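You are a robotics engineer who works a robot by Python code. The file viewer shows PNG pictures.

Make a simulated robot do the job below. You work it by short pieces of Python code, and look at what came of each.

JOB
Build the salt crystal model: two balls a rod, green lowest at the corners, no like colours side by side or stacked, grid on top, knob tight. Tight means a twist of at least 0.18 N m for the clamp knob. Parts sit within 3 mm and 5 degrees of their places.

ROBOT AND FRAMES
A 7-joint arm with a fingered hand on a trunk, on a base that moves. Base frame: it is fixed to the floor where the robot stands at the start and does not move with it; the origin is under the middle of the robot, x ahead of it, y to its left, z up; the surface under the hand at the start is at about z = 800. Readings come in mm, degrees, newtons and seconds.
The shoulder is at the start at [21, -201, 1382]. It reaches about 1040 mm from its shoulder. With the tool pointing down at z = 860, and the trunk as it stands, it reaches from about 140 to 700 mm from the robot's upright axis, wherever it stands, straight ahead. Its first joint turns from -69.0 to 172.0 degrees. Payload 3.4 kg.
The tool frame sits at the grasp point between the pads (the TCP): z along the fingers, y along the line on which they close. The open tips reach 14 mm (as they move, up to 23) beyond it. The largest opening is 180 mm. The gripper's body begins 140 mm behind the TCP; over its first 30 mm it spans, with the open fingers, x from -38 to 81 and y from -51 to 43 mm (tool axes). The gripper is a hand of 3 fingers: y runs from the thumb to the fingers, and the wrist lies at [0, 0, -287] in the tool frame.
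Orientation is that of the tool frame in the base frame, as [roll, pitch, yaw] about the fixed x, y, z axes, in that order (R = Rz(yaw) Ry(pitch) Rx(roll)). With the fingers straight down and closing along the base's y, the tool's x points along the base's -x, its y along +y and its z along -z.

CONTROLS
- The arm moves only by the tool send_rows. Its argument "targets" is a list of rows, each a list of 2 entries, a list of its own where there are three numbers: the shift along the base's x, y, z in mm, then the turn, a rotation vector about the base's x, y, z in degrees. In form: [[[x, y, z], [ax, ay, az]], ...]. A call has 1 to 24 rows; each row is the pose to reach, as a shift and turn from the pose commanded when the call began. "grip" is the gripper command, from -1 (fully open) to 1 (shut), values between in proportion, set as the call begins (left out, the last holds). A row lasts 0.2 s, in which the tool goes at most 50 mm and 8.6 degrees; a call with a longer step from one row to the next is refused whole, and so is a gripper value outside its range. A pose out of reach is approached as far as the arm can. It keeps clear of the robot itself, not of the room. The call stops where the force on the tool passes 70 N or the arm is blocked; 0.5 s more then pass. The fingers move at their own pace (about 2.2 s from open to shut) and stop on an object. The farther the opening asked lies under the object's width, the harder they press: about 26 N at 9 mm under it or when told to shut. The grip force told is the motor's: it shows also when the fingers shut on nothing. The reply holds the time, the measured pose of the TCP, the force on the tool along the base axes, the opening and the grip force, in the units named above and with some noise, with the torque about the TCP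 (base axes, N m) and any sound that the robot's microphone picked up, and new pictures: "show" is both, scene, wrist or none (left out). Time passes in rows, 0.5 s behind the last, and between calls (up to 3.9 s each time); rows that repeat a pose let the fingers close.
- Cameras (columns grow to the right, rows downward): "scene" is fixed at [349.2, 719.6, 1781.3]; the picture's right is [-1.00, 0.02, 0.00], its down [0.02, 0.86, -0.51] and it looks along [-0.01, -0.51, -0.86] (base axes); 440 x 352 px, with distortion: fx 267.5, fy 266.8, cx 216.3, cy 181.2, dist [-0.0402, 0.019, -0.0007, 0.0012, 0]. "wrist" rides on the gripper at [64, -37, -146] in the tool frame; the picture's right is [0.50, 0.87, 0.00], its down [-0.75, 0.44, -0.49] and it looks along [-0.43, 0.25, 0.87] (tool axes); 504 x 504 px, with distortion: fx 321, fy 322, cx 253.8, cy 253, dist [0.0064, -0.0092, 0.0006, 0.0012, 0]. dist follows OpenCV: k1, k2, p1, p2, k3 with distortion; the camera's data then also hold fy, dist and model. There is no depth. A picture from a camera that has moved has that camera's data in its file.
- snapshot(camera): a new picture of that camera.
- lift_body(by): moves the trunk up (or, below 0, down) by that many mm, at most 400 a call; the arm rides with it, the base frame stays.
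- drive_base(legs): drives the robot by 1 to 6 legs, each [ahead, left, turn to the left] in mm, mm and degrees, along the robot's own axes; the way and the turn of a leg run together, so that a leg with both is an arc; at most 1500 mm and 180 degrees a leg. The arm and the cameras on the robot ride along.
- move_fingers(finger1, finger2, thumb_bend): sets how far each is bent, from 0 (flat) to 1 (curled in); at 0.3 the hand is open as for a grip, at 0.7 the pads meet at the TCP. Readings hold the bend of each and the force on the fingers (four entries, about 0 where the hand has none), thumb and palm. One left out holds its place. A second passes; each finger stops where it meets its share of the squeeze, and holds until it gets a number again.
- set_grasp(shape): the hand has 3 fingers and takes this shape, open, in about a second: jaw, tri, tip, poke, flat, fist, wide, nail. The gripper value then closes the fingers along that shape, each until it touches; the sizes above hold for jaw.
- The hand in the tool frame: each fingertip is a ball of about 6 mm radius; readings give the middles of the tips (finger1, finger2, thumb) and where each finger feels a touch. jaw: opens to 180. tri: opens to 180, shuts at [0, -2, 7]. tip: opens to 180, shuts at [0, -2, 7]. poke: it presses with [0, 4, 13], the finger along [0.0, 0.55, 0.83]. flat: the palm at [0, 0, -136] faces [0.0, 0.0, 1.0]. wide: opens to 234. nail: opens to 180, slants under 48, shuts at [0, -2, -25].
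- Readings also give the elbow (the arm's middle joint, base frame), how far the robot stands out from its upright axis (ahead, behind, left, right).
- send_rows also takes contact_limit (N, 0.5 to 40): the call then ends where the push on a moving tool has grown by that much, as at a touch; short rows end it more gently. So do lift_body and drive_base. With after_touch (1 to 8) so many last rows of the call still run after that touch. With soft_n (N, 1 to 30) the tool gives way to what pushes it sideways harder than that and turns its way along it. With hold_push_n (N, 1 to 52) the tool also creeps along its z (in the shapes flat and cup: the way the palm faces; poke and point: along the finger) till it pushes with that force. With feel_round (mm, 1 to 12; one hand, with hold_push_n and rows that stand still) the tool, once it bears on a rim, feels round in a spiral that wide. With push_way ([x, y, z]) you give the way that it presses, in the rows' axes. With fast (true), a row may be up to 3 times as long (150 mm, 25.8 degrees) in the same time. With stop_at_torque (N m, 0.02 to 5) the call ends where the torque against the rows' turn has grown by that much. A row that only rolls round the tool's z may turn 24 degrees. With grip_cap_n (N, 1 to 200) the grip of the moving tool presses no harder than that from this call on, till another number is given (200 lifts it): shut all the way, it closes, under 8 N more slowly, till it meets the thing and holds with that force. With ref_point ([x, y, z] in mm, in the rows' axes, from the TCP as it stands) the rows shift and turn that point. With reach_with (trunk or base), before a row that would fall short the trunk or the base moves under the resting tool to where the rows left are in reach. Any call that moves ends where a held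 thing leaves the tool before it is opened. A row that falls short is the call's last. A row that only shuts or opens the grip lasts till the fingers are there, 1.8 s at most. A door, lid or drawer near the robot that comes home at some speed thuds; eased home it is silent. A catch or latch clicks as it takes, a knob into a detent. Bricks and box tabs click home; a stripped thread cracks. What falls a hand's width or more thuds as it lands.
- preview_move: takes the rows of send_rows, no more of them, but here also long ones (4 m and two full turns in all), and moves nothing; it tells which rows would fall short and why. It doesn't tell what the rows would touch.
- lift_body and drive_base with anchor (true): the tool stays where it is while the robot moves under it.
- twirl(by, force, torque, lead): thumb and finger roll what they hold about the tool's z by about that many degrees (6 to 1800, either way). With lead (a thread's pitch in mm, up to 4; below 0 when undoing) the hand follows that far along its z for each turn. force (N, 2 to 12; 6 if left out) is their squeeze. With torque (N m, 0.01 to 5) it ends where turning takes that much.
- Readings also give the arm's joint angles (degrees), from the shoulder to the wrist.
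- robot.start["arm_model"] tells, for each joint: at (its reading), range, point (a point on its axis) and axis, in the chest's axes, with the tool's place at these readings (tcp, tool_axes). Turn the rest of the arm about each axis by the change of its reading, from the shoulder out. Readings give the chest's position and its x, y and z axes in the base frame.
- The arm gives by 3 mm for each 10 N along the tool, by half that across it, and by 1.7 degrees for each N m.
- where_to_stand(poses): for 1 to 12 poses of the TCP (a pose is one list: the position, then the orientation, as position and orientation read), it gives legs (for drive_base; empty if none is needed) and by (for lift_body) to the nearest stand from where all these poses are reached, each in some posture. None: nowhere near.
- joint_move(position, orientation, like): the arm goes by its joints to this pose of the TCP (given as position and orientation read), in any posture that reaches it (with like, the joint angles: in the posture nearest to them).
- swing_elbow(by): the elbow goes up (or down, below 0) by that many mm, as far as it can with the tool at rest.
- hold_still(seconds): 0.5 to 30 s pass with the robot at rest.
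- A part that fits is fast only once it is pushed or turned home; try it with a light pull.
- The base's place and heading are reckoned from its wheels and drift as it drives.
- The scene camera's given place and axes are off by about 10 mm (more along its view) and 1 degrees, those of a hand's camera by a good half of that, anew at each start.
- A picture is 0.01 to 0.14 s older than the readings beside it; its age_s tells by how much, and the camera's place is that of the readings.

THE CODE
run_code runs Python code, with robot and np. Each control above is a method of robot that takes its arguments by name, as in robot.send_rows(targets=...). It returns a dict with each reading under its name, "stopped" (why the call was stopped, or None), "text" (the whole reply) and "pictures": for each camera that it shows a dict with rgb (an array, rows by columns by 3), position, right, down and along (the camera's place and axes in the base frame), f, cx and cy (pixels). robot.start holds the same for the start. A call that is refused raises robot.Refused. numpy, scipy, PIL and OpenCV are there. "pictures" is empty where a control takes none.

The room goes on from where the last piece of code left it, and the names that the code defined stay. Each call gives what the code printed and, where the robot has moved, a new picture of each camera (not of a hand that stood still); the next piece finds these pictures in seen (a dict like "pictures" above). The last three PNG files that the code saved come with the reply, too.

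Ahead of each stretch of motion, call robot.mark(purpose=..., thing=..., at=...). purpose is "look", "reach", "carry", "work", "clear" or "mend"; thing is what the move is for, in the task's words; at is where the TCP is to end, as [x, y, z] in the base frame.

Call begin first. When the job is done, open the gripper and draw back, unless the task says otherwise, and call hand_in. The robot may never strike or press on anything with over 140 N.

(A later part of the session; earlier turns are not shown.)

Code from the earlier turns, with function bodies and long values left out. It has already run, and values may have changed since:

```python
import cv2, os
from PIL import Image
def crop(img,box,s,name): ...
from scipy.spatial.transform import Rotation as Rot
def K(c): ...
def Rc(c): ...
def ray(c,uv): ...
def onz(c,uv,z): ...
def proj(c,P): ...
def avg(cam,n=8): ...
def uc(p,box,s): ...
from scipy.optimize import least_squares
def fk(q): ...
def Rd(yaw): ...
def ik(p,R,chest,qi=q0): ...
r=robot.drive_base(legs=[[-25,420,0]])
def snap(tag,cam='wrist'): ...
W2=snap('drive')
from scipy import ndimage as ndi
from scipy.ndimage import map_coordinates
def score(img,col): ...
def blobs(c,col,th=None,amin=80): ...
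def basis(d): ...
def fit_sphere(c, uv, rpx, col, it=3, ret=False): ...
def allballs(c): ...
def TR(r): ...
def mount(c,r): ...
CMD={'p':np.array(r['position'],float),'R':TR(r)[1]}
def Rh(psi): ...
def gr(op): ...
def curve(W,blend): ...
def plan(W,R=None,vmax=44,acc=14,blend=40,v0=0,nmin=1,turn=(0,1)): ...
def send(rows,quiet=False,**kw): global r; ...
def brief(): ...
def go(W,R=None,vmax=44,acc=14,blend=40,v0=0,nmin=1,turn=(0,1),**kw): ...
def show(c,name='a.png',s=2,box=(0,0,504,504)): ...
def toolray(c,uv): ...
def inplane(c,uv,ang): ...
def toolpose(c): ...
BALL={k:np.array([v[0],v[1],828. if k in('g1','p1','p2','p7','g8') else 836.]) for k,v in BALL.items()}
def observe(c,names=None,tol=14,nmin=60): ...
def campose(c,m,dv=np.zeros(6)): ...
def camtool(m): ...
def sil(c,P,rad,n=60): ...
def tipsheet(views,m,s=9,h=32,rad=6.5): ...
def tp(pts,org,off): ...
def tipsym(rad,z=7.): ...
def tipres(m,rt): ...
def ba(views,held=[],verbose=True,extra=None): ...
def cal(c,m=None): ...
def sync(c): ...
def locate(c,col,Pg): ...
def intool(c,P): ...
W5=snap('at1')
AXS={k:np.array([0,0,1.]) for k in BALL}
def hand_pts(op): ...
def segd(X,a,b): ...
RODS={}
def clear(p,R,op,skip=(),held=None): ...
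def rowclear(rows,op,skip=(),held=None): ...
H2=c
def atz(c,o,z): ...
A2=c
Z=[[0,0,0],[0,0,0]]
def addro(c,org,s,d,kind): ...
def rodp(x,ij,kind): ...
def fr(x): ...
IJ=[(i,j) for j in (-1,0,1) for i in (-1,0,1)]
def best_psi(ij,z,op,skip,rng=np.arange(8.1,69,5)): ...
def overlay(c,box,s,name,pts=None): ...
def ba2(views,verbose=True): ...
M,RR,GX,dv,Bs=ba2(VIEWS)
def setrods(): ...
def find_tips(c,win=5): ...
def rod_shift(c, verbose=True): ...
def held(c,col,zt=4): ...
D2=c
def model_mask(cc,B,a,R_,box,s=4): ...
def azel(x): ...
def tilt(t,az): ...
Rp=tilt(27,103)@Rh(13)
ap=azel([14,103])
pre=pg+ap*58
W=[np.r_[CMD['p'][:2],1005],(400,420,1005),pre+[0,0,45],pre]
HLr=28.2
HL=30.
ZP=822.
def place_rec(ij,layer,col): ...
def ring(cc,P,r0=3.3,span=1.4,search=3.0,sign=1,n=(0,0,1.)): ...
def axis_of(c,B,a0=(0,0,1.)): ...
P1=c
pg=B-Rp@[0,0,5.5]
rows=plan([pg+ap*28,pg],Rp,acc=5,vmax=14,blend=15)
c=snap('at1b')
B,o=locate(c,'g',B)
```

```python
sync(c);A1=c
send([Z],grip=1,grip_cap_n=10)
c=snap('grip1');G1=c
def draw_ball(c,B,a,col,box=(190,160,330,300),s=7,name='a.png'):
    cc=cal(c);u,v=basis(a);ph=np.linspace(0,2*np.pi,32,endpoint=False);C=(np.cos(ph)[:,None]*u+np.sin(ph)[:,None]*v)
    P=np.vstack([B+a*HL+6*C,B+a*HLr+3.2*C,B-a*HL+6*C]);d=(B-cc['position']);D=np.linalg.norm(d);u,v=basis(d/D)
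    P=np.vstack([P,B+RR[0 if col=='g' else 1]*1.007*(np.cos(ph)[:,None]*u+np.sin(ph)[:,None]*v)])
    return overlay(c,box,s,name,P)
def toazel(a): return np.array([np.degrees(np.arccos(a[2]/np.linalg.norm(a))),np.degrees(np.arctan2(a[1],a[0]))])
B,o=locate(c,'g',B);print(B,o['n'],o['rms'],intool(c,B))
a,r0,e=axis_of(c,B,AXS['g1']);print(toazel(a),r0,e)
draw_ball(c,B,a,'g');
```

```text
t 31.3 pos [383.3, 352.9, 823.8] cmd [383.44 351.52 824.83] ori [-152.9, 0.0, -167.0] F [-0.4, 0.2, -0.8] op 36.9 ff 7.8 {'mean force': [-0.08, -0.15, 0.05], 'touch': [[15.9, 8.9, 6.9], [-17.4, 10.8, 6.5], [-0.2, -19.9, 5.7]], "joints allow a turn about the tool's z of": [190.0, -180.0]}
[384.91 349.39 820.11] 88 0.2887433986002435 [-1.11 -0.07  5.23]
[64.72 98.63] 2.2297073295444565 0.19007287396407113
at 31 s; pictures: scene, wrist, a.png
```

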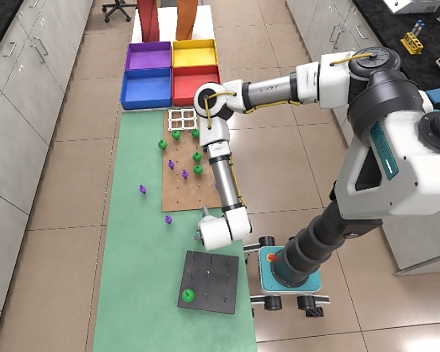

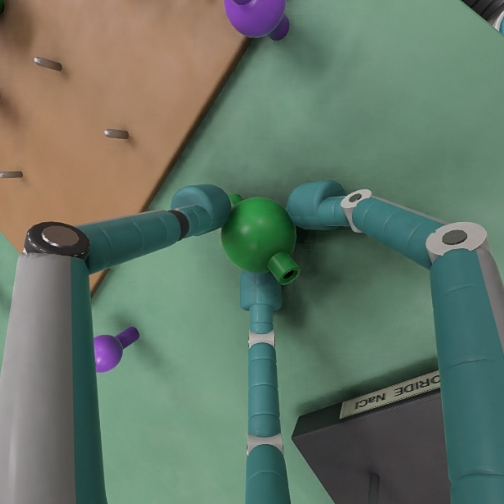

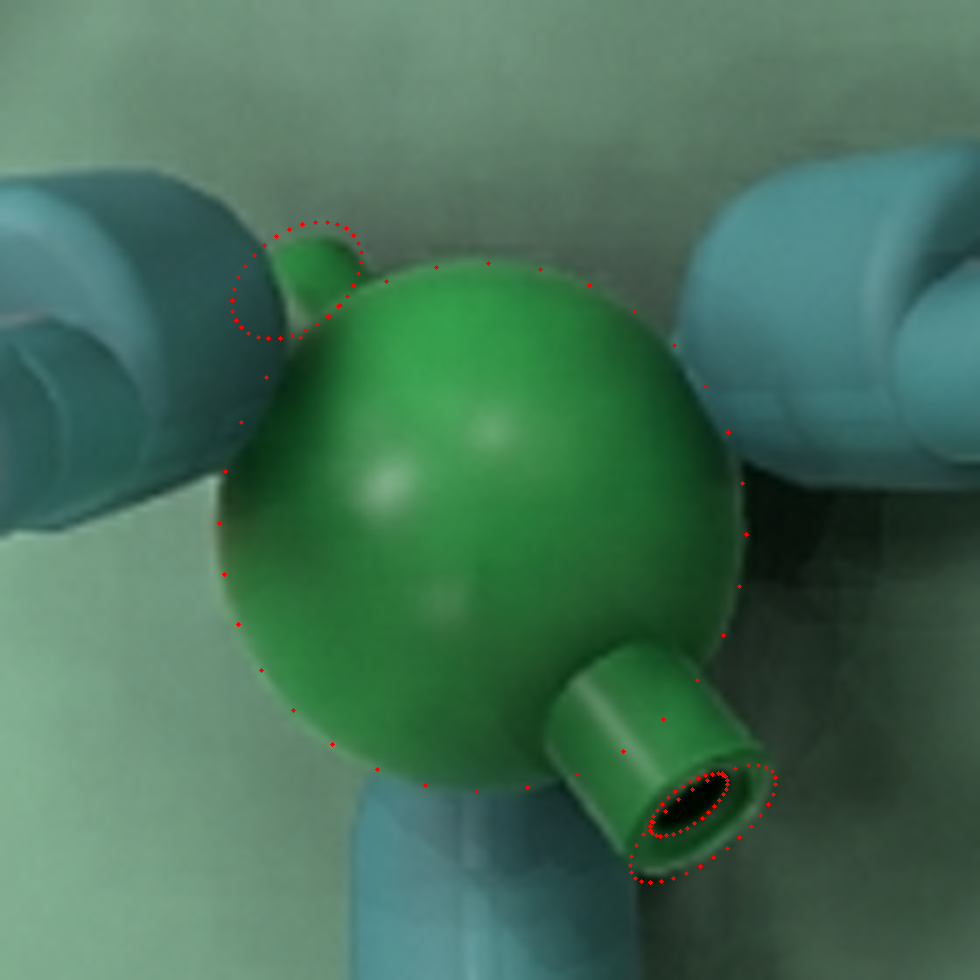

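```python
def edge_pts(c,col,uv,h=60,th=None):
    sc=ndi.gaussian_filter(score(c['rgb'],col),.5);th=th or (0.17 if col=='g' else .1)
    x0,y0=np.maximum(np.round(uv).astype(int)-h,0);sub=sc[y0:y0+2*h,x0:x0+2*h];s=4
    up=cv2.resize(sub,None,fx=s,fy=s,interpolation=cv2.INTER_LINEAR)>th
    L,n=ndi.label(up);m=ndi.binary_fill_holes(L==L[int((uv[1]-y0)*s),int((uv[0]-x0)*s)])
    cs,_=cv2.findContours(m.astype(np.uint8),cv2.RETR_EXTERNAL,cv2.CHAIN_APPROX_NONE);P=max(cs,key=len)[::3,0].astype(float)
    return (P+.5)/s-.5+[x0,y0]
def polyd(P,Q):
    A=Q;Bq=np.roll(Q,-1,0);E=Bq-A;t=np.clip(((P[:,None]-A)*E).sum(2)/(E*E).sum(1),0,1);D=P[:,None]-A-t[...,None]*E
    d=np.linalg.norm(D,axis=2).min(1);cr=E[None,:,0]*(P[:,None,1]-A[None,:,1])-E[None,:,1]*(P[:,None,0]-A[None,:,0])
    return np.where((cr>=0).all(1)|(cr<=0).all(1),-d,d)
from scipy.spatial import ConvexHull
def sdist(cc,P,B,a,R_,hl,rs):
    u,v=basis(a);ph=np.linspace(0,2*np.pi,40,endpoint=False);C=rs*(np.cos(ph)[:,None]*u+np.sin(ph)[:,None]*v)
    Q=proj(cc,np.vstack([B+a*hl+C,B-a*hl+C]));Q=Q[ConvexHull(Q).vertices]
    return np.minimum(polyd(P,Q),polyd(P,sil(cc,B,R_,91)[:-1]))
def notfinger(c,P,dil=3):
    f=ndi.gaussian_filter(c['rgb'].astype(float),(.7,.7,0));teal=(f[...,2]>f[...,1]*.9)&(f[...,0]<f[...,1]*.8)
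    teal=ndi.binary_dilation(ndi.binary_opening(teal),iterations=dil);return P[~teal[P[:,1].round().astype(int),P[:,0].round().astype(int)]]
vs=[W5,H2,A2,P1,A1];ccs=[cal(c) for c in vs];B0=[locate(c,'g',BALL['g1']) for c in vs];EP=[notfinger(c,edge_pts(c,'g',o['uv'])) for c,(B,o) in zip(vs,B0)]
def f(x): return np.concatenate([sdist(cc,P,x[4+3*i:7+3*i],azel(x[:2]),19.8,x[2],x[3]) for i,(cc,P) in enumerate(zip(ccs,EP))])
s=least_squares(f,np.r_[57,103,29.5,6,np.concatenate([b for b,o in B0])],loss='cauchy',f_scale=.4,diff_step=1e-5,x_scale='jac');print(s.x,np.median(np.abs(s.fun)))
HLs,RSs=s.x[2:4]
def outline(c,col,B,a,R_=None):
    cc=cal(c);R_=R_ or RR[0 if col=='g' else 1];P=notfinger(c,edge_pts(c,col,proj(cc,B)[0]));u,v=basis(a)
    def ax(x): w=a+(x[3]*u+x[4]*v)/30;return w/np.linalg.norm(w)
    s=least_squares(lambda x:sdist(cc,P,B+x[:3]-10,ax(x-10),R_,HLs,RSs),np.full(5,10.),loss='cauchy',f_scale=.4,diff_step=1e-4)
    return B+s.x[:3]-10,ax(s.x-10),float(np.median(np.abs(s.fun)))
for c in vs+[G1]:
    B,a,e=outline(c,'g',locate(c,'g',BALL['g1'])[0],AXS['g1']);print(c['tag'],B,toazel(a),e)
HL=HLs;draw_ball(G1,B,a,'g');HL=30.
```

```text
[ 57.   103.    29.5    6.   367.63 346.94 856.36 380.78 346.2  851.78 381.59 346.87 849.21 385.26 348.28 818.83 383.63 348.55 820.54] 27.06226025141488
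at1 [379.05 284.88 896.91] [122.58 132.33] 5.006830340717665
hover2 [391.7  191.6  964.39] [  23.41 -116.84] 3.5735385014175494
at2 [390.44 214.36 912.17] [88.03 41.96] 3.0697207438657648
pre1 [387.66 347.2  812.05] [ 62.7  101.75] 0.20421790236024745
at1b [386.14 347.99 814.94] [ 62.95 100.94] 0.3254811668937906
grip1 [387.49 348.48 814.45] [ 65.1  100.27] 0.44525918699536055
at 31 s; pictures: a.png
```

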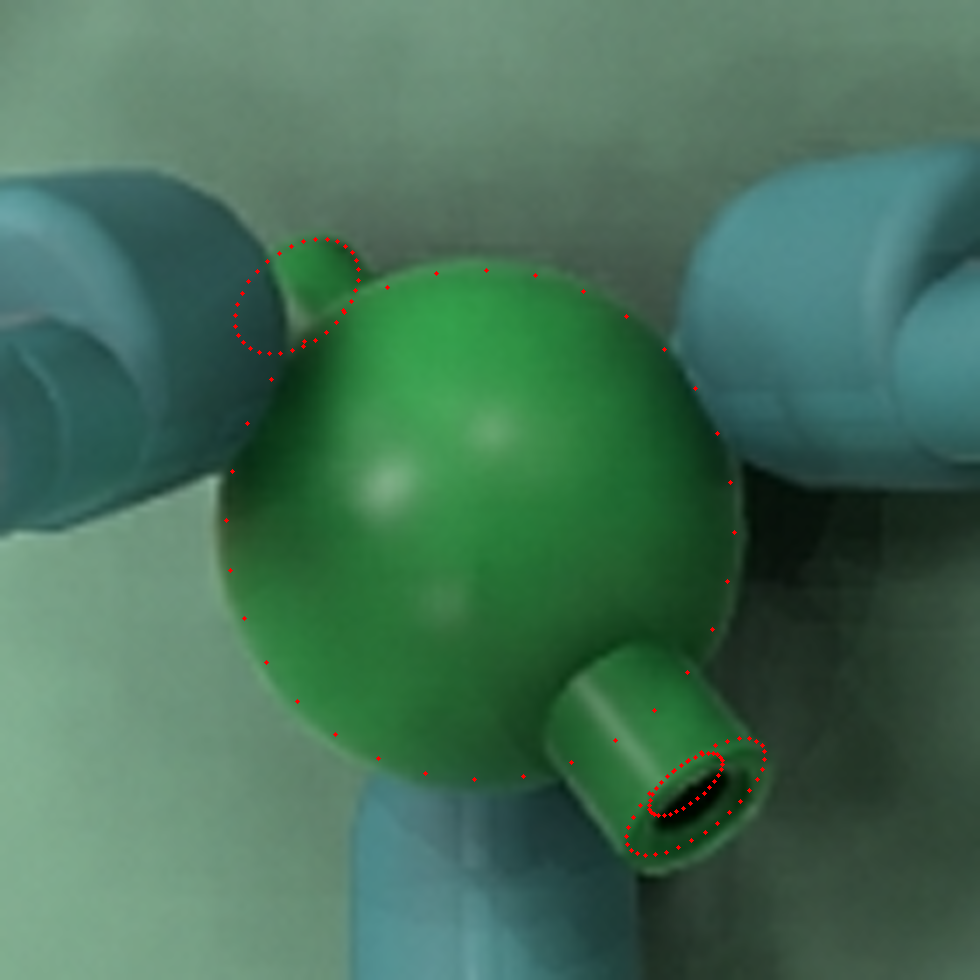

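```python
def edge_pts(c,col,uv,h=60,th=None):
    sc=ndi.gaussian_filter(score(c['rgb'],col),.5);th=th or (0.15 if col=='g' else .08)
    x0,y0=np.maximum(np.round(uv).astype(int)-h,0);sub=sc[y0:y0+2*h,x0:x0+2*h];s=4
    up=ndi.binary_fill_holes(cv2.resize(sub,None,fx=s,fy=s,interpolation=cv2.INTER_LINEAR)>th)
    L,n=ndi.label(up);m=L==L[int((uv[1]-y0)*s),int((uv[0]-x0)*s)]
    cs,_=cv2.findContours(m.astype(np.uint8),cv2.RETR_EXTERNAL,cv2.CHAIN_APPROX_NONE);P=max(cs,key=len)[::3,0].astype(float)
    return (P+.5)/s-.5+[x0,y0]
EP=[notfinger(c,edge_pts(c,'g',o['uv'])) for c,(B,o) in zip(vs,B0)]
def bz(cc,o): return cc['position']+o['d']*(819.5-cc['position'][2])/o['d'][2]
def f(x): return np.concatenate([sdist(cc,P,bz(cc,o),azel(x[:2]),19.8,x[2],x[3])+x[4+i]-1 for i,(cc,P,(B,o)) in enumerate(zip(ccs,EP,B0))])
s=least_squares(f,np.r_[57,103,29.5,6,np.ones(5)],loss='cauchy',f_scale=.4,diff_step=1e-4);print(s.x,np.median(np.abs(s.fun)))
HLs,RSs=s.x[2:4]
def outline(c,col,B,a,R_=None):
    cc=cal(c);R_=R_ or RR[0 if col=='g' else 1];P=notfinger(c,edge_pts(c,col,proj(cc,B)[0]));u,v=basis(a)
    def ax(x): w=a+(x[0]*u+x[1]*v)/30;return w/np.linalg.norm(w)
    s=least_squares(lambda x:sdist(cc,P,B,ax(x-10),R_,HLs,RSs)+x[2]-10,np.full(3,10.),loss='cauchy',f_scale=.4,diff_step=1e-4)
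    return ax(s.x-10),s.x[2]-10,float(np.median(np.abs(s.fun)))
for c in vs+[G1]:
    B,o=locate(c,'g',BALL['g1']);a,bi,e=outline(c,'g',B,AXS['g1']);print(c['tag'],B,toazel(a),bi,e)
HL=HLs;im=draw_ball(G1,B,a,'g');HL=30.
```

```text
[ 60.79 102.68  30.13   6.08   1.55   1.54   1.55   1.65   1.72] 0.16219859311376394
at1 [384.22 349.07 819.52] [ 60.13 102.8 ] 0.540140995502254 0.16737113630100175
hover2 [383.36 348.26 819.03] [ 62.86 102.21] 0.45408546884266876 0.147123412022637
at2 [383.58 347.81 819.99] [ 62.2  102.42] 0.5668333299249131 0.12099127886491878
pre1 [385.26 348.28 818.83] [ 60.29 102.93] 0.5088961708294377 0.13214029780196146
at1b [383.63 348.55 820.54] [ 60.62 102.85] 0.9236482068688723 0.1889881424579105
grip1 [384.91 349.39 820.1 ] [ 60.76 101.81] 0.9073869157784049 0.3560193704356873
at 31 s; pictures: a.png
```

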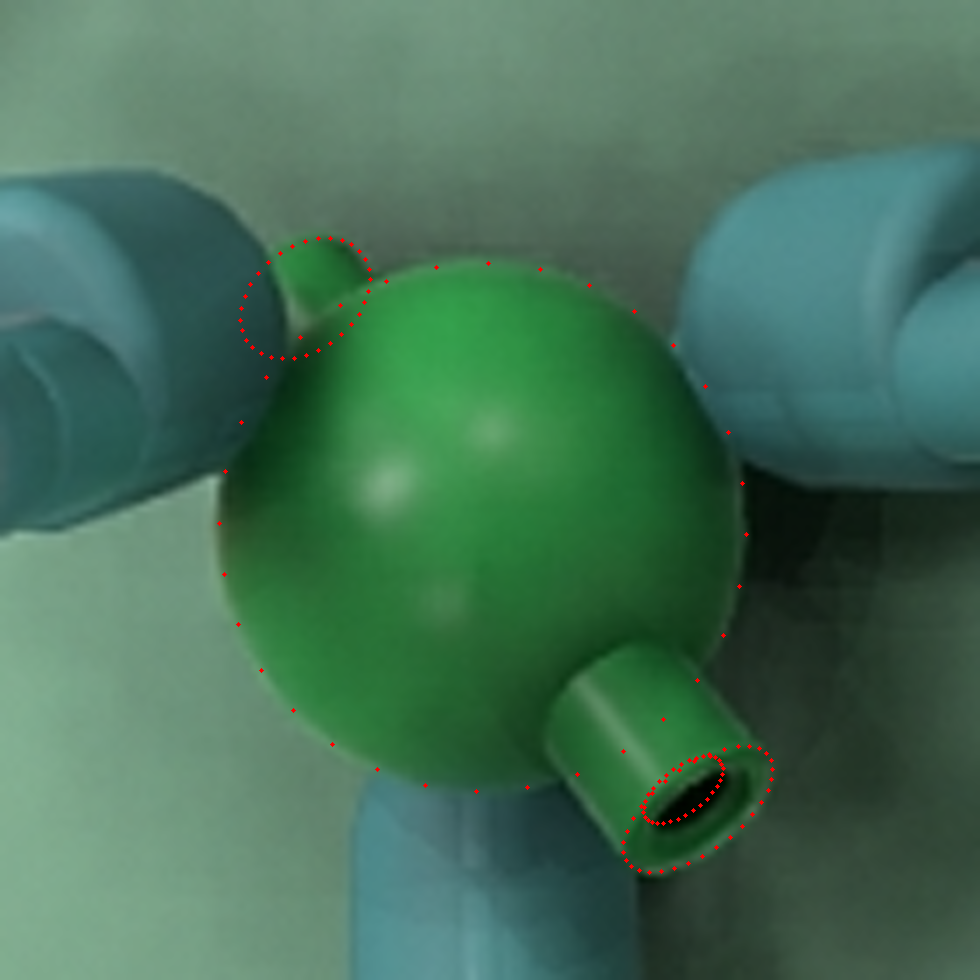

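```python
def align(a):
    w=np.cross(a,[0,0,1.]);n=np.linalg.norm(w);return Rot.from_rotvec(w/n*np.arctan2(n,a[2])).as_matrix() if n>1e-9 else np.eye(3)
def Rz(t): return Rot.from_euler('z',t,degrees=True).as_matrix()
sync(G1);bt=intool(G1,B);at=CMD['R'].T@a;BALL.pop('g1')
Rq=Rz(26)@align(a)@CMD['R'];ij=(1,-1);top=RODS[ij][1]
hov=top+[0,0,HL+10]-Rq@bt
HELDt=np.array([np.r_[bt,20],np.r_[bt-at*25,7],np.r_[bt+at*25,7]])
rows=plan([CMD['p']+[0,-5,95],(398,400,1012),hov+[0,-8,16],hov],Rq,blend=[(50,50),(55,45),14],turn=(.1,.85),acc=8,vmax=30);print(len(rows),rowclear(rows,36,[],HELDt),hov)
pv=robot.preview_move(targets=rows)['text'];print(pv)
robot.mark(purpose="carry",thing="green ball to a corner rod",at=list(hov-[0,0,135]))
if 'every row' in pv:
    send(rows)
    c=snap('over1m');overlay(c,(0,0,504,504),2,'b.png');O1=c
    sh,T,e=rod_shift(c);p,R=toolpose(c)
    B,o=locate(c,'g',p+R@bt);a,bi,e=outline(c,'g',B,R@at);print(B,intool(c,B),o['n'],o['rms'],toazel(a),bi,e)
    print('bottom - tip',B-a*HL-(top+sh));draw_ball(c,B,a,'g',(170,140,330,300))
```

```text
15 (5.5, (1, -1)) [425.26 486.74 997.08]
every row is in reach
fingertips at the last pose, as now bent (base frame): [[403.0, 484.0, 997.0], [434.0, 510.0, 998.0], [436.0, 473.0, 978.0]]
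t 34.7 pos [426.1, 485.9, 997.6] cmd [425.26 486.74 997.08] ori [146.2, 1.0, -141.7] F [0.6, 0.0, -0.7] op 36.9 ff 9.9 {'touch': [[15.9, 8.5, 7.4], [-17.6, 11.6, 6.9], [-0.6, -19.8, 6.5]], "joints allow a turn about the tool's z of": [270.0, -110.0]}
rod shift [-0.07  0.45 -0.29] {(-1, -1): 0.1, (0, -1): 0.5, (-1, 0): 0.7}
[424.3  488.58 993.52] [-0.78 -0.68  4.01] 77 0.22261245898192103 [  2.83 -69.15] 0.9199752292514543 0.31292365708551717
bottom - tip [-0.58 -0.2  11.14]
at 35 s; pictures: scene, wrist, b.png, a.png
```

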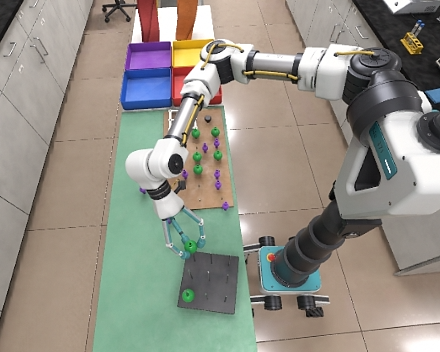

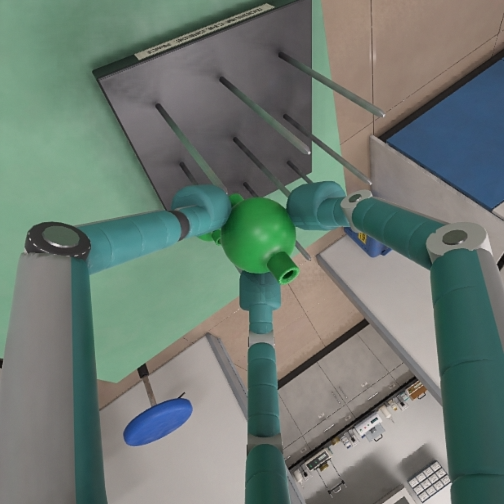

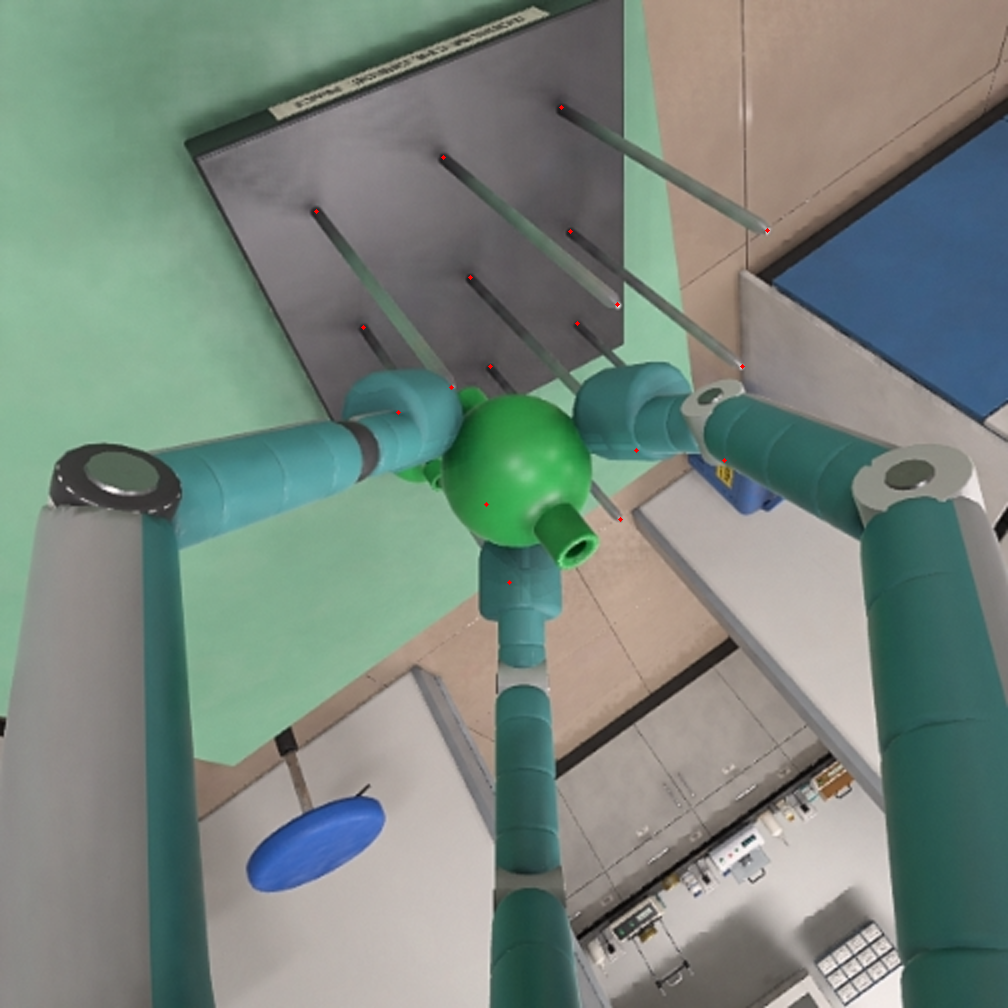

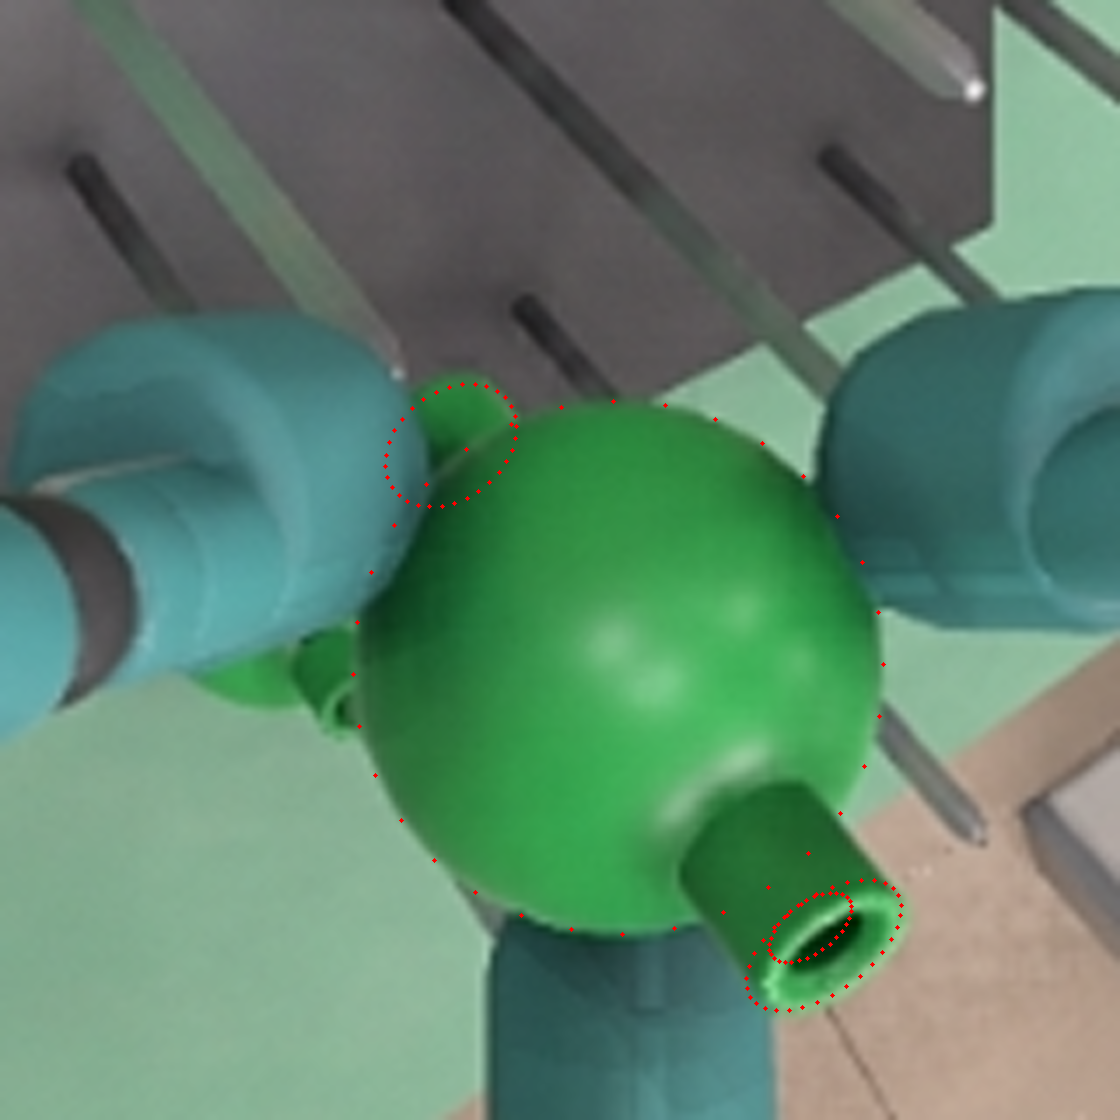

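```python
sync(c)
send([[[.2,1.0,-z],[0,0,0]] for z in range(5,56,5)],contact_limit=4,grip_cap_n=6)
print(r['wrist_torque'])
c=snap('thread1');sh,T,e=rod_shift(c);p,R=toolpose(c)
B,o=locate(c,'g',p+R@bt);a,bi,e=outline(c,'g',B,R@at);print(B,intool(c,B),o['n'],o['rms'],toazel(a),bi,e)
print('centre - tip',B-(top+sh));draw_ball(c,B,a,'g',(170,140,330,300));
```

```text
t 37.4 pos [426.3, 488.9, 942.1] cmd [424.85 487.75 942.22] ori [146.3, 1.1, -141.7] F [-0.5, 0.4, -0.9] op 37.3 ff 6.0 {'touch': [[15.7, 8.9, 7.3], [-16.7, 9.6, 6.6], [0.3, -20.2, 6.4]], "joints allow a turn about the tool's z of": [270.0, -100.0]}
[-0.03, -0.01, 0.02]
rod shift [-1.66  0.56 -2.68] {(-1, -1): 2.5, (0, -1): 2.8, (1, -1): 0.0}
[426.01 488.63 938.28] [-0.56 -1.03  3.57] 62 0.2133261558224236 [  2.76 -75.46] 0.7278113354645459 0.3991905977798913
centre - tip [  3.25  -1.65 -11.74]
at 37 s; pictures: scene, wrist, a.png
```

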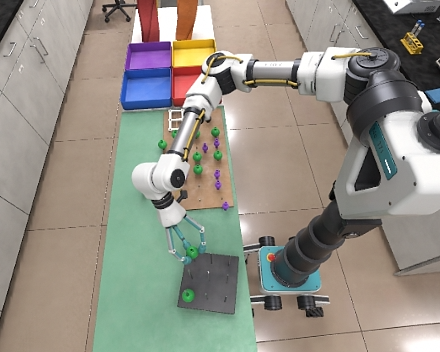

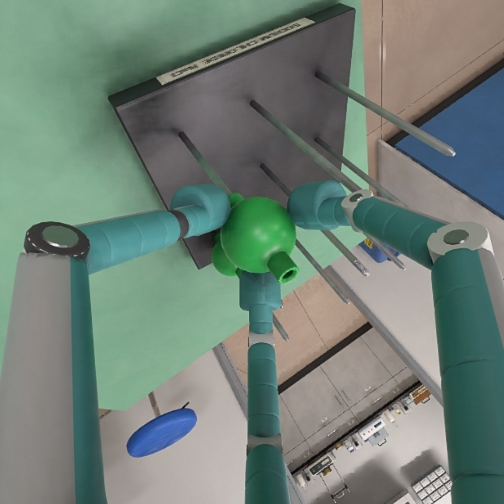

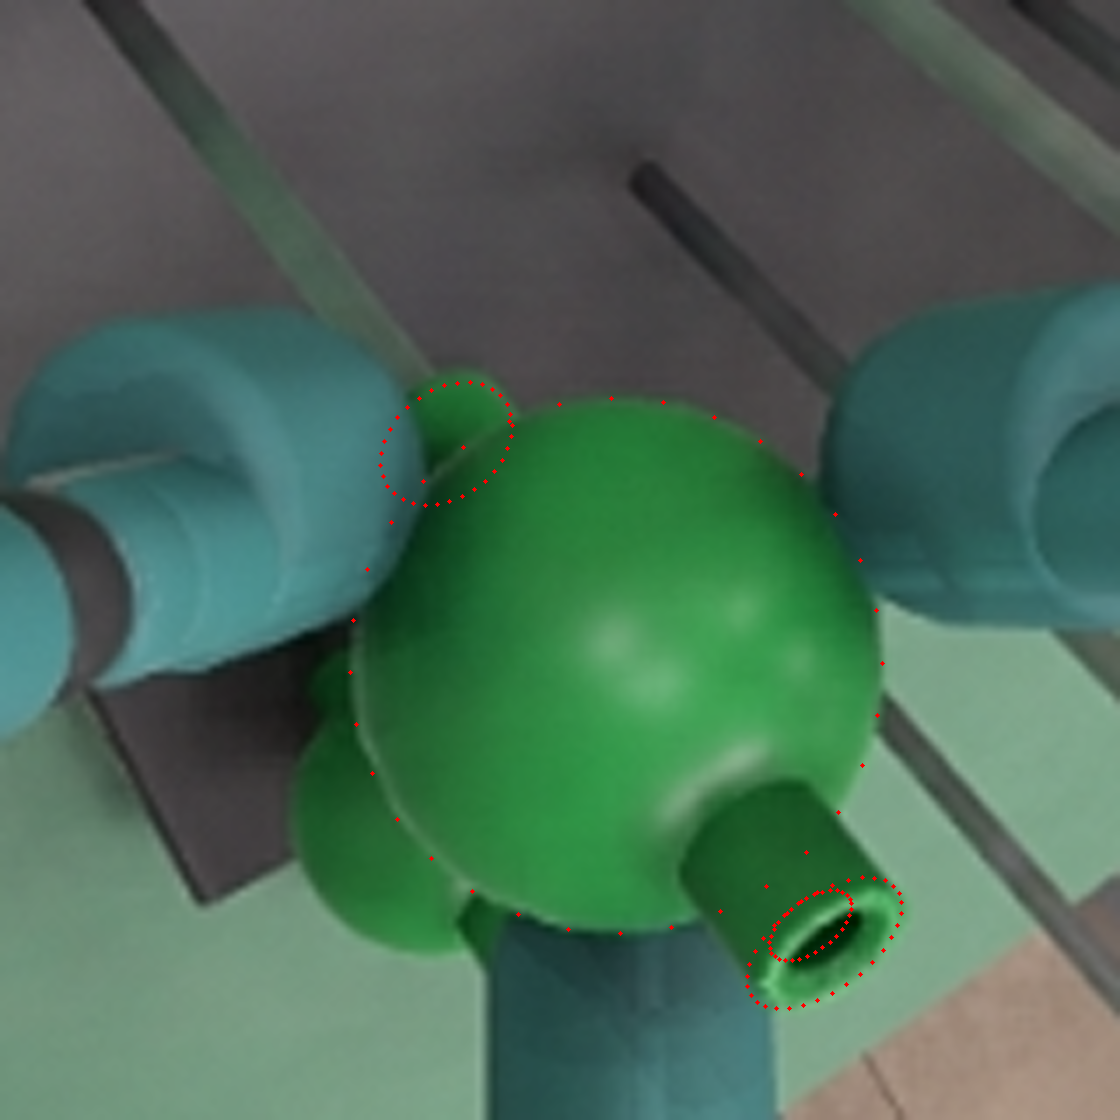

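```python
rows=plan([CMD['p']+[-.5,0,-82]],acc=5,vmax=14);print(rowclear(rows,37,[(1,-1)]));send(rows)
print(r['wrist_torque'])
X=hand_pts(52);print('lowest',((X[:,:3]@CMD['R'].T+CMD['p'])[:,2]-X[:,3]).min())
if not r['stopped'] and np.linalg.norm(r['contact_force'])<6:
    robot.mark(purpose="clear",thing="green ball on its rod",at=list(CMD['p']+[0,0,130]))
    send([Z],grip=gr(52))
    k=place_rec((1,-1),0,'g');c=snap('rel1');overlay(c,(0,0,504,504),2,'a.png');B,o=locate(c,'g',BALL[k]);print(B,BALL[k],o['n'],o['rms'])
```

```text
(19.8, (0, -1))
t 39.6 pos [425.1, 486.5, 859.4] cmd [424.35 487.75 860.22] ori [146.2, 1.1, -141.7] F [0.5, 0.7, 0.3] op 37.4 ff 6.1 {'touch': [[16.5, 9.0, 6.3], [-16.8, 11.2, 7.3], [0.2, -20.6, 5.9]], "joints allow a turn about the tool's z of": [280.0, -100.0]}
[0.02, -0.02, 0.03]
lowest 826.2505760109959
t 41.1 pos [425.3, 486.4, 859.7] cmd [424.35 487.75 860.22] ori [146.3, 1.1, -141.7] F [-0.3, -0.1, -0.2] op 51.3 ff 0.1 {'mean force': [-0.01, 0.18, -0.21], "joints allow a turn about the tool's z of": [280.0, -100.0]}
[426.03 488.11 853.48] [424.42 489.71 852.  ] 100 0.13722800947751385
at 41 s; pictures: scene, wrist, a.png
```

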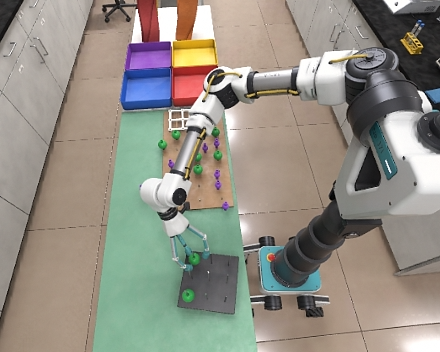

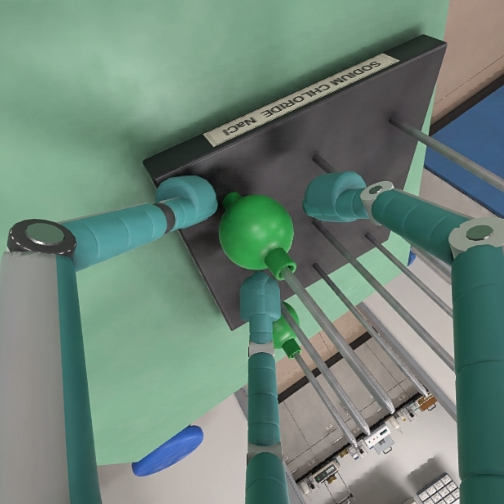

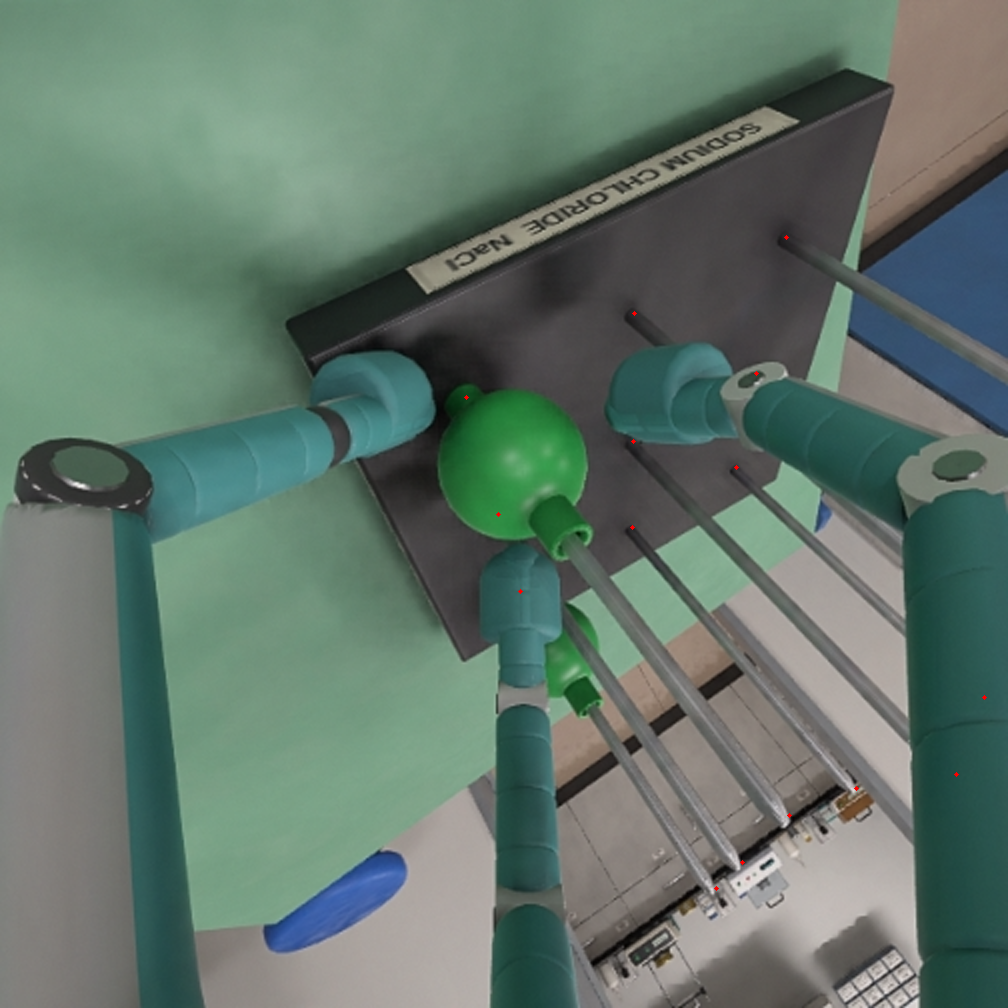

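```python
BALL['p9'][2]=837.2;BALL['p9'][:2]=onz(cal(W2),[W2['obs']['p9']['uv']],837.2)[0][:2]
print({k:v for k,v in BALL.items()})
OPN={'g':59,'p':46}
SEQ=[('g3',(0,0),0),('g4',(-1,1),0),('g5',(-1,-1),0),('p1',(-1,0),0),('p2',(1,0),0),('p3',(0,1),0),('p4',(0,-1),0),
     ('p5',(0,0),1),('p7',(1,1),1),('p6',(-1,1),1),('p8',(1,-1),1),('p9',(-1,-1),1),('g8',(0,1),1),('g7',(1,0),1),('g6',(-1,0),1),('g9',(0,-1),1)]
sv=dict(BALL);PS=np.arange(8.1,69,15)
for k,ij,L in SEQ:
    op=OPN[k[0]]
    a=[min(clear(BALL[k]+[0,0,z],Rh(ps),op,[k])[0] for z in (5,20,40)) for ps in PS]
    BALL.pop(k)
    b=[min(clear(np.r_[RODS[ij][0][:2],z],Rh(ps),op,[ij])[0] for z in np.arange(855+60*L,975,10)) for ps in PS]
    place_rec(ij,L,k[0]);print(k,ij,L,'pick',a,'place',b)
BALL.clear();BALL.update(sv)
```

```text
{'g3': array([426.14, 112.69, 837.3 ]), 'g4': array([431.94,  46.72, 836.4 ]), 'g5': array([341.69,  38.95, 837.08]), 'g6': array([443.16, -85.41, 837.47]), 'g7': array([533.22, -77.83, 837.47]), 'g8': array([590.03, -21.68, 837.2 ]), 'g9': array([350., -91., 836.]), 'p1': array([311.87, 278.57, 828.45]), 'p2': array([532.82, 336.12, 829.14]), 'p3': array([340.98, 187.13, 836.84]), 'p4': array([345.28, 137.07, 837.08]), 'p5': array([479.6 , 136.42, 837.63]), 'p6': array([541.54,  86.23, 837.31]), 'p7': array([649.95, 203.9 , 829.45]), 'p8': array([398.59,  -1.59, 837.83]), 'p9': array([347.29, -27.33, 837.2 ]), 'gL0_22': array([438.79, 608.93, 852.  ]), 'gL0_20': array([424.42, 489.71, 852.  ])}
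g3 (0, 0) 0 pick [-7.4, -1.9, 7.9, 18.7, 18.1] place [4.0, -9.6, 4.0, -9.6, 4.0]
g4 (-1, 1) 0 pick [15.9, 16.3, 14.5, 8.2, -2.2] place [4.0, 11.8, 5.2, 11.8, 4.1]
g5 (-1, -1) 0 pick [-0.9, 4.9, 6.3, 1.6, 4.9] place [5.2, 11.8, 4.1, -9.6, 4.0]
p1 (-1, 0) 0 pick [32.4, 31.3, 35.9, 43.4, 52.9] place [-5.3, 2.8, -5.3, -11.2, -5.3]
p2 (1, 0) 0 pick [119.5, 112.3, 107.7, 109.4, 115.3] place [-5.3, -11.2, -5.3, -11.2, -5.3]
p3 (0, 1) 0 pick [-9.5, -4.2, 4.4, 13.6, 18.9] place [-5.3, -11.2, -5.3, 2.8, -5.3]
p4 (0, -1) 0 pick [82.3, 82.4, 86.3, 81.3, 74.6] place [-5.3, -11.2, -5.3, -11.2, -5.3]
p5 (0, 0) 1 pick [34.4, 25.5, 19.1, 17.3, 20.5] place [6.9, -1.6, 6.9, -1.6, 6.9]
p7 (1, 1) 1 pick [114.1, 116.3, 107.3, 97.7, 90.6] place [6.9, -1.6, 6.9, 18.7, 16.7]
p6 (-1, 1) 1 pick [50.4, 48.1, 49.8, 55.3, 63.5] place [6.9, 18.7, 16.7, 18.7, 6.9]
p8 (1, -1) 1 pick [19.2, 10.1, 1.9, -2.8, -1.0] place [6.9, -1.6, 6.9, -1.6, 6.9]
p9 (-1, -1) 1 pick [-3.5, 1.6, 9.8, 18.9, 21.2] place [16.7, 18.7, 6.9, -1.6, 6.9]
g8 (0, 1) 1 pick [33.7, 32.3, 21.2, 11.1, 4.9] place [-2.7, -7.7, -2.7, 7.4, -2.7]
g7 (1, 0) 1 pick [23.4, 16.2, 14.5, 18.8, 27.7] place [-2.7, -9.2, -2.7, -7.7, -2.7]
g6 (-1, 0) 1 pick [25.6, 19.0, 17.9, 22.6, 31.6] place [-2.7, 7.4, -2.7, -7.7, -2.7]
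g9 (0, -1) 1 pick [513.7, 502.0, 494.5, 492.1, 494.8] place [-2.7, -7.7, -2.7, -9.2, -2.7]
at 41 s; pictures: none, as the robot has not moved
```

```python
class Halt(Exception): pass
REL={'g':49,'p':36};ST={}
def bow(a,b):
    # keep the wrist away from the shoulder when passing in front of it
    t=(250-a[1])/(b[1]-a[1]) if abs(b[1]-a[1])>1 else -1
    if .08<t<.92:
        m=a+t*(b-a)
        if m[0]<375: return [np.r_[375,250,m[2]]]
    return []
def checked(rows,op,skip,held=None,minc=2.5):
    cl=rowclear(rows,op,skip,held);pv=robot.preview_move(targets=rows)['text']
    if cl[0]<minc or 'every row is in reach' not in pv: raise Halt(str((cl,pv)))
    return cl
def to_hover(k,psi,release=None,skip=(),zup=1004):
    g=BALL[k];hov=g+[0,0,62];p=CMD['p'];up=np.r_[p[:2],zup]
    a=hov+[0,0,30];u=(a-up)[:2];L=np.linalg.norm(u);mid=up.copy()
    far=max(0,(p[1]-440))/max(-u[1],1)
    W=[up]
    if far>.1: W.append(np.r_[up[:2]+u*min(far,.6),zup])
    W+=bow(W[-1],a)+[a,hov]
    bl=[(min(34,zup-p[2]),60)]+[60]*(len(W)-3)+[(70,28)]
    tot=curve([p]+W,bl)[1][-1];t0=min((zup-p[2])/tot,.5)
    rows=plan(W,Rh(psi),blend=bl,turn=(t0,.95),acc=11)
    op=release or r['opening']
    cl=checked(rows,op,list(skip));kw={}
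    if release:
        robot.mark(purpose="clear",thing="ball on its rod",at=list(up));send([Z],grip=gr(release),quiet=True)
    robot.mark(purpose="reach",thing={'g':'green','p':'purple'}[k[0]]+" ball",at=list(g+[0,0,5.5]))
    send(rows,quiet=True)
    if r['stopped']: raise Halt('stopped')
    c=snap('hov_'+k);ST['hov']=c;sync(c);B,o=locate(c,k[0],g)
    if o is None: raise Halt('ball not found')
    B2=atz(c,o,g[2]);a,r0,e=axis_of(c,B2)
    print('hover',k,'clear',cl,'rows',len(rows),'B',B,'at z',B2,'prev',g,'n',o['n'],'rms %.2f'%o['rms'],'axis',a[:2]*57.3)
    if np.linalg.norm(B2-g)>4 or abs(B[2]-g[2])>4 or o['n']<50 or np.linalg.norm(a[:2])>.1: raise Halt('ball not as expected')
    BALL[k]=B2;ST['psi']=psi
def grasp(k,zt=6.):
    col=k[0];g=BALL[k];tgt=g+[0,0,zt]
    rows=plan([tgt+[0,0,30],tgt],Rh(ST['psi']),acc=5,vmax=15,blend=15);cl=checked(rows,OPN[col],[k],minc=1.5)
    send(rows,quiet=True,grip=gr(OPN[col]))
    if r['stopped']: raise Halt('stopped')
    c=snap('at_'+k);ST['at']=c;sync(c);B,o=locate(c,col,g)
    if o is None: raise Halt('ball not found')
    B=atz(c,o,g[2]+(B[2]-g[2])*.5);bt=intool(c,B);print('at',k,'clear',cl,'in tool',bt,'n',o['n'],'rms %.2f'%o['rms'],'F',r['contact_force'])
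    if np.linalg.norm(bt[:2])>4 or o['n']<50 or abs(bt[2]-zt)>3.5: raise Halt('ball not as expected')
    if np.linalg.norm(bt[:2]-[0,-.3])>1.3:
        d=B+[0,0,zt]-CMD['p'];print('correct',d);send([[d.tolist(),[0,0,0]]],quiet=True)
    send([Z],grip=1,grip_cap_n=GF[col],quiet=True)
    c=snap('grip_'+k);ST['grip']=c;sync(c);B,a,o,r0,e=held(c,col)
    ST['bt']=intool(c,B);ST['at_']=CMD['R'].T@a
    print('grip',k,'op',r['opening'],'ff',r['finger_force'],'touch',r.get('touch'),'in tool',ST['bt'],'n',o['n'],'axis',a[:2]*57.3,'F',r['contact_force'])
    if abs(r['opening']-{'g':35.5,'p':22}[col])>4 or np.linalg.norm(a[:2])>.12: raise Halt('grip not as expected')
    BALL.pop(k)
GF={'g':10,'p':8}
def carry(k,ij,psi,layer):
    col=k[0];top=RODS[ij][1];p=CMD['p'];R=Rh(psi);a=R@ST['at_']
    if np.linalg.norm(a[:2])>.025: R=align(a)@R
    hov=top+[0,0,HL+9]-R@ST['bt'];zc=max(hov[2]+10,1006);up=np.r_[p[:2],935];over=np.r_[hov[:2],zc]
    u=(over-up)[:2];t=np.clip((425-p[1])/u[1],.2,.9)
    m=np.r_[up[:2]+u*t,zc];W=[up]+bow(up,m)+[m,over,hov];bl=[(50,70)]+[70]*(len(W)-3)+[(30,10)]
    rows=plan(W,R,blend=bl,turn=(.15,.92),acc=10)
    cl=checked(rows,r['opening'],[],np.array([[0,0,4,RR[0 if col=='g' else 1]],[0,0,28,6.5]]))
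    robot.mark(purpose="carry",thing={'g':'green','p':'purple'}[col]+" ball to its rod",at=list(np.r_[hov[:2],ZP+HL*(1+2*layer)+4]))
    send(rows,quiet=True)
    if r['stopped']: raise Halt('stopped')
    aim(k,ij);print('   clear',cl,'rows',len(rows))
def aim(k,ij):
    col=k[0];top=RODS[ij][1]
    c=snap('over_'+k);ST['over']=c;sync(c);sh,T,e=rod_shift(c);B,a,o,r0,e2=held(c,col)
    ST['ok']=len(T)>=2 and np.sort(e)[1]<.8 and np.linalg.norm(sh)<2.5
    ST['sh']=sh if ST['ok'] else np.zeros(3);ST['B']=B;ST['a']=a;ST['d']=top+ST['sh']-(B-a*HL*.8)
    print('over',ij,'rods ok',ST['ok'],'in tool',intool(c,B),'n',o['n'],'axis',a[:2]*57.3,'ring %.1f %.2f'%(r0,e2),'move',ST['d'],'op',r['opening'],'ff',r['finger_force'])
def seat(k,ij,layer):
    d=ST['d'];B=ST['B'];a=ST['a']
    if np.linalg.norm(d[:2])>3 or np.linalg.norm(a[:2])>.07: raise Halt('large offset')
    send([[[d[0],d[1],-z],[0,0,0]] for z in range(5,31,5)],contact_limit=4,quiet=True)
    print('thread F',r['contact_force'],r['position'])
    if r['stopped']: raise Halt('stopped')
    dz=B[2]-ST['sh'][2]-30-(ZP+HL*(1+2*layer))-1.5
    e=-a[:2]*HL*.8
    send(plan([CMD['p']+[e[0],e[1],-dz]],acc=5,vmax=17),quiet=True)
    c=snap('down_'+k);ST['down']=c;sync(c);print('down F',r['contact_force'],r['position'],toolpose(c)[0],'op',r['opening'])
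    if r['stopped'] or np.linalg.norm(r['contact_force'])>8: raise Halt('force')
    ST['placed']=place_rec(ij,layer,k[0])
def sheet(keys,name='a.png'):
    ims=[]
    for q in keys:
        c=ST[q];ims.append(overlay(c,(0,0,504,504),1.5,None,[RODS[ij][1] for ij in IJ] if q in('over','down') else []))
    while len(ims)%2: ims.append(ims[0]*0)
    Image.fromarray(np.vstack([np.hstack(ims[i:i+2]) for i in range(0,len(ims),2)])).save(name)
sync(c)
to_hover('g3',53.1,skip=['gL0_20'],zup=1010)
sheet(['hov'])
```

```text
hover g3 clear (17.5, (0, -1)) rows 17 B [425.08 113.15 837.86] at z [425.09 113.36 837.3 ] prev [426.14 112.69 837.3 ] n 116 rms 0.06 axis [-0.33  0.31]
at 45 s; pictures: scene, wrist, a.png
```

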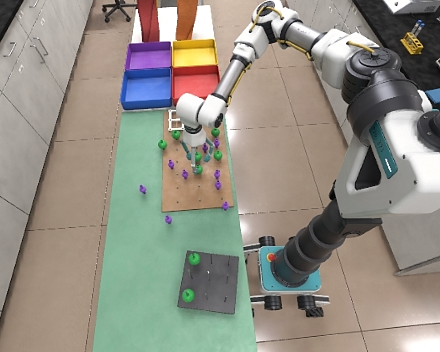

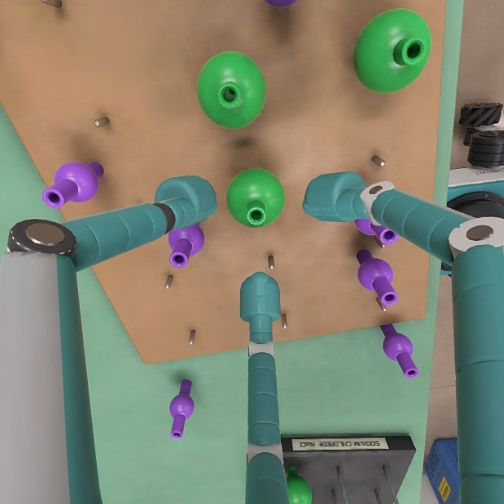

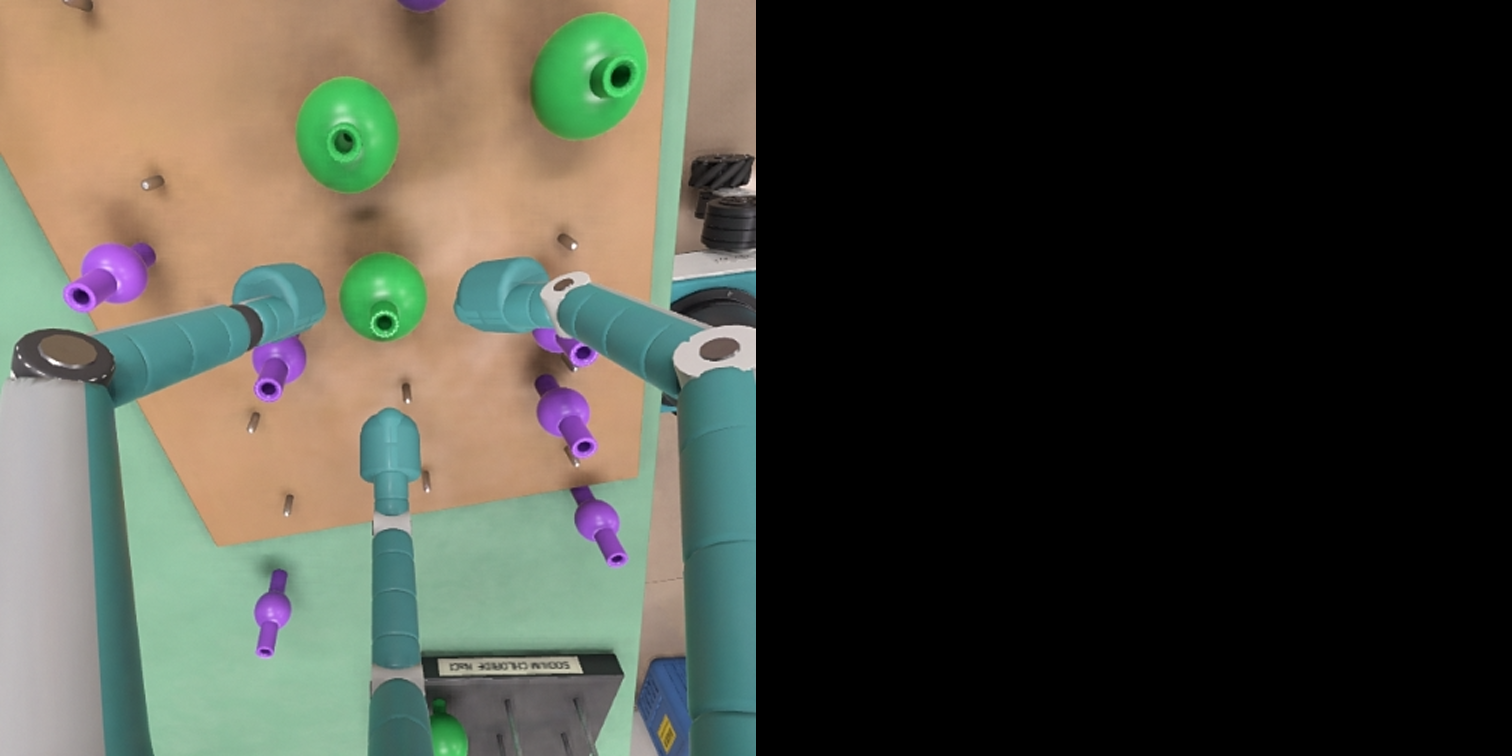

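```python
grasp('g3');carry('g3',(0,0),38.1,0);sheet(['grip','over'])
```

```text
at g3 clear (18.8, 'g4') in tool [1.19 0.09 5.35] n 109 rms 0.10 F [0.3, -1.2, -0.6]
grip g3 op 33.5 ff 6.7 touch [[18.1, 10.8, 6.5], [-16.4, 9.6, 6.6], [1.1, -17.1, 6.4]] in tool [0.98 2.46 4.7 ] n 103 axis [-2.93  3.15] F [-0.5, 0.1, -0.3]
rod shift [ 0.76 -0.64  0.02] {(-1, -1): 0.2, (0, -1): 0.0, (1, -1): 0.4, (-1, 0): 0.1, (-1, 1): 0.1, (1, 1): 0.1}
over (0, 0) rods ok True in tool [1.46 1.86 3.68] n 98 axis [ 0.6  -1.16] ring 3.1 0.05 move [  2.06  -0.33 -16.34] op 33.2 ff 10.0
   clear (6.7, (0, 0)) rows 17
at 52 s; pictures: scene, wrist, a.png
```

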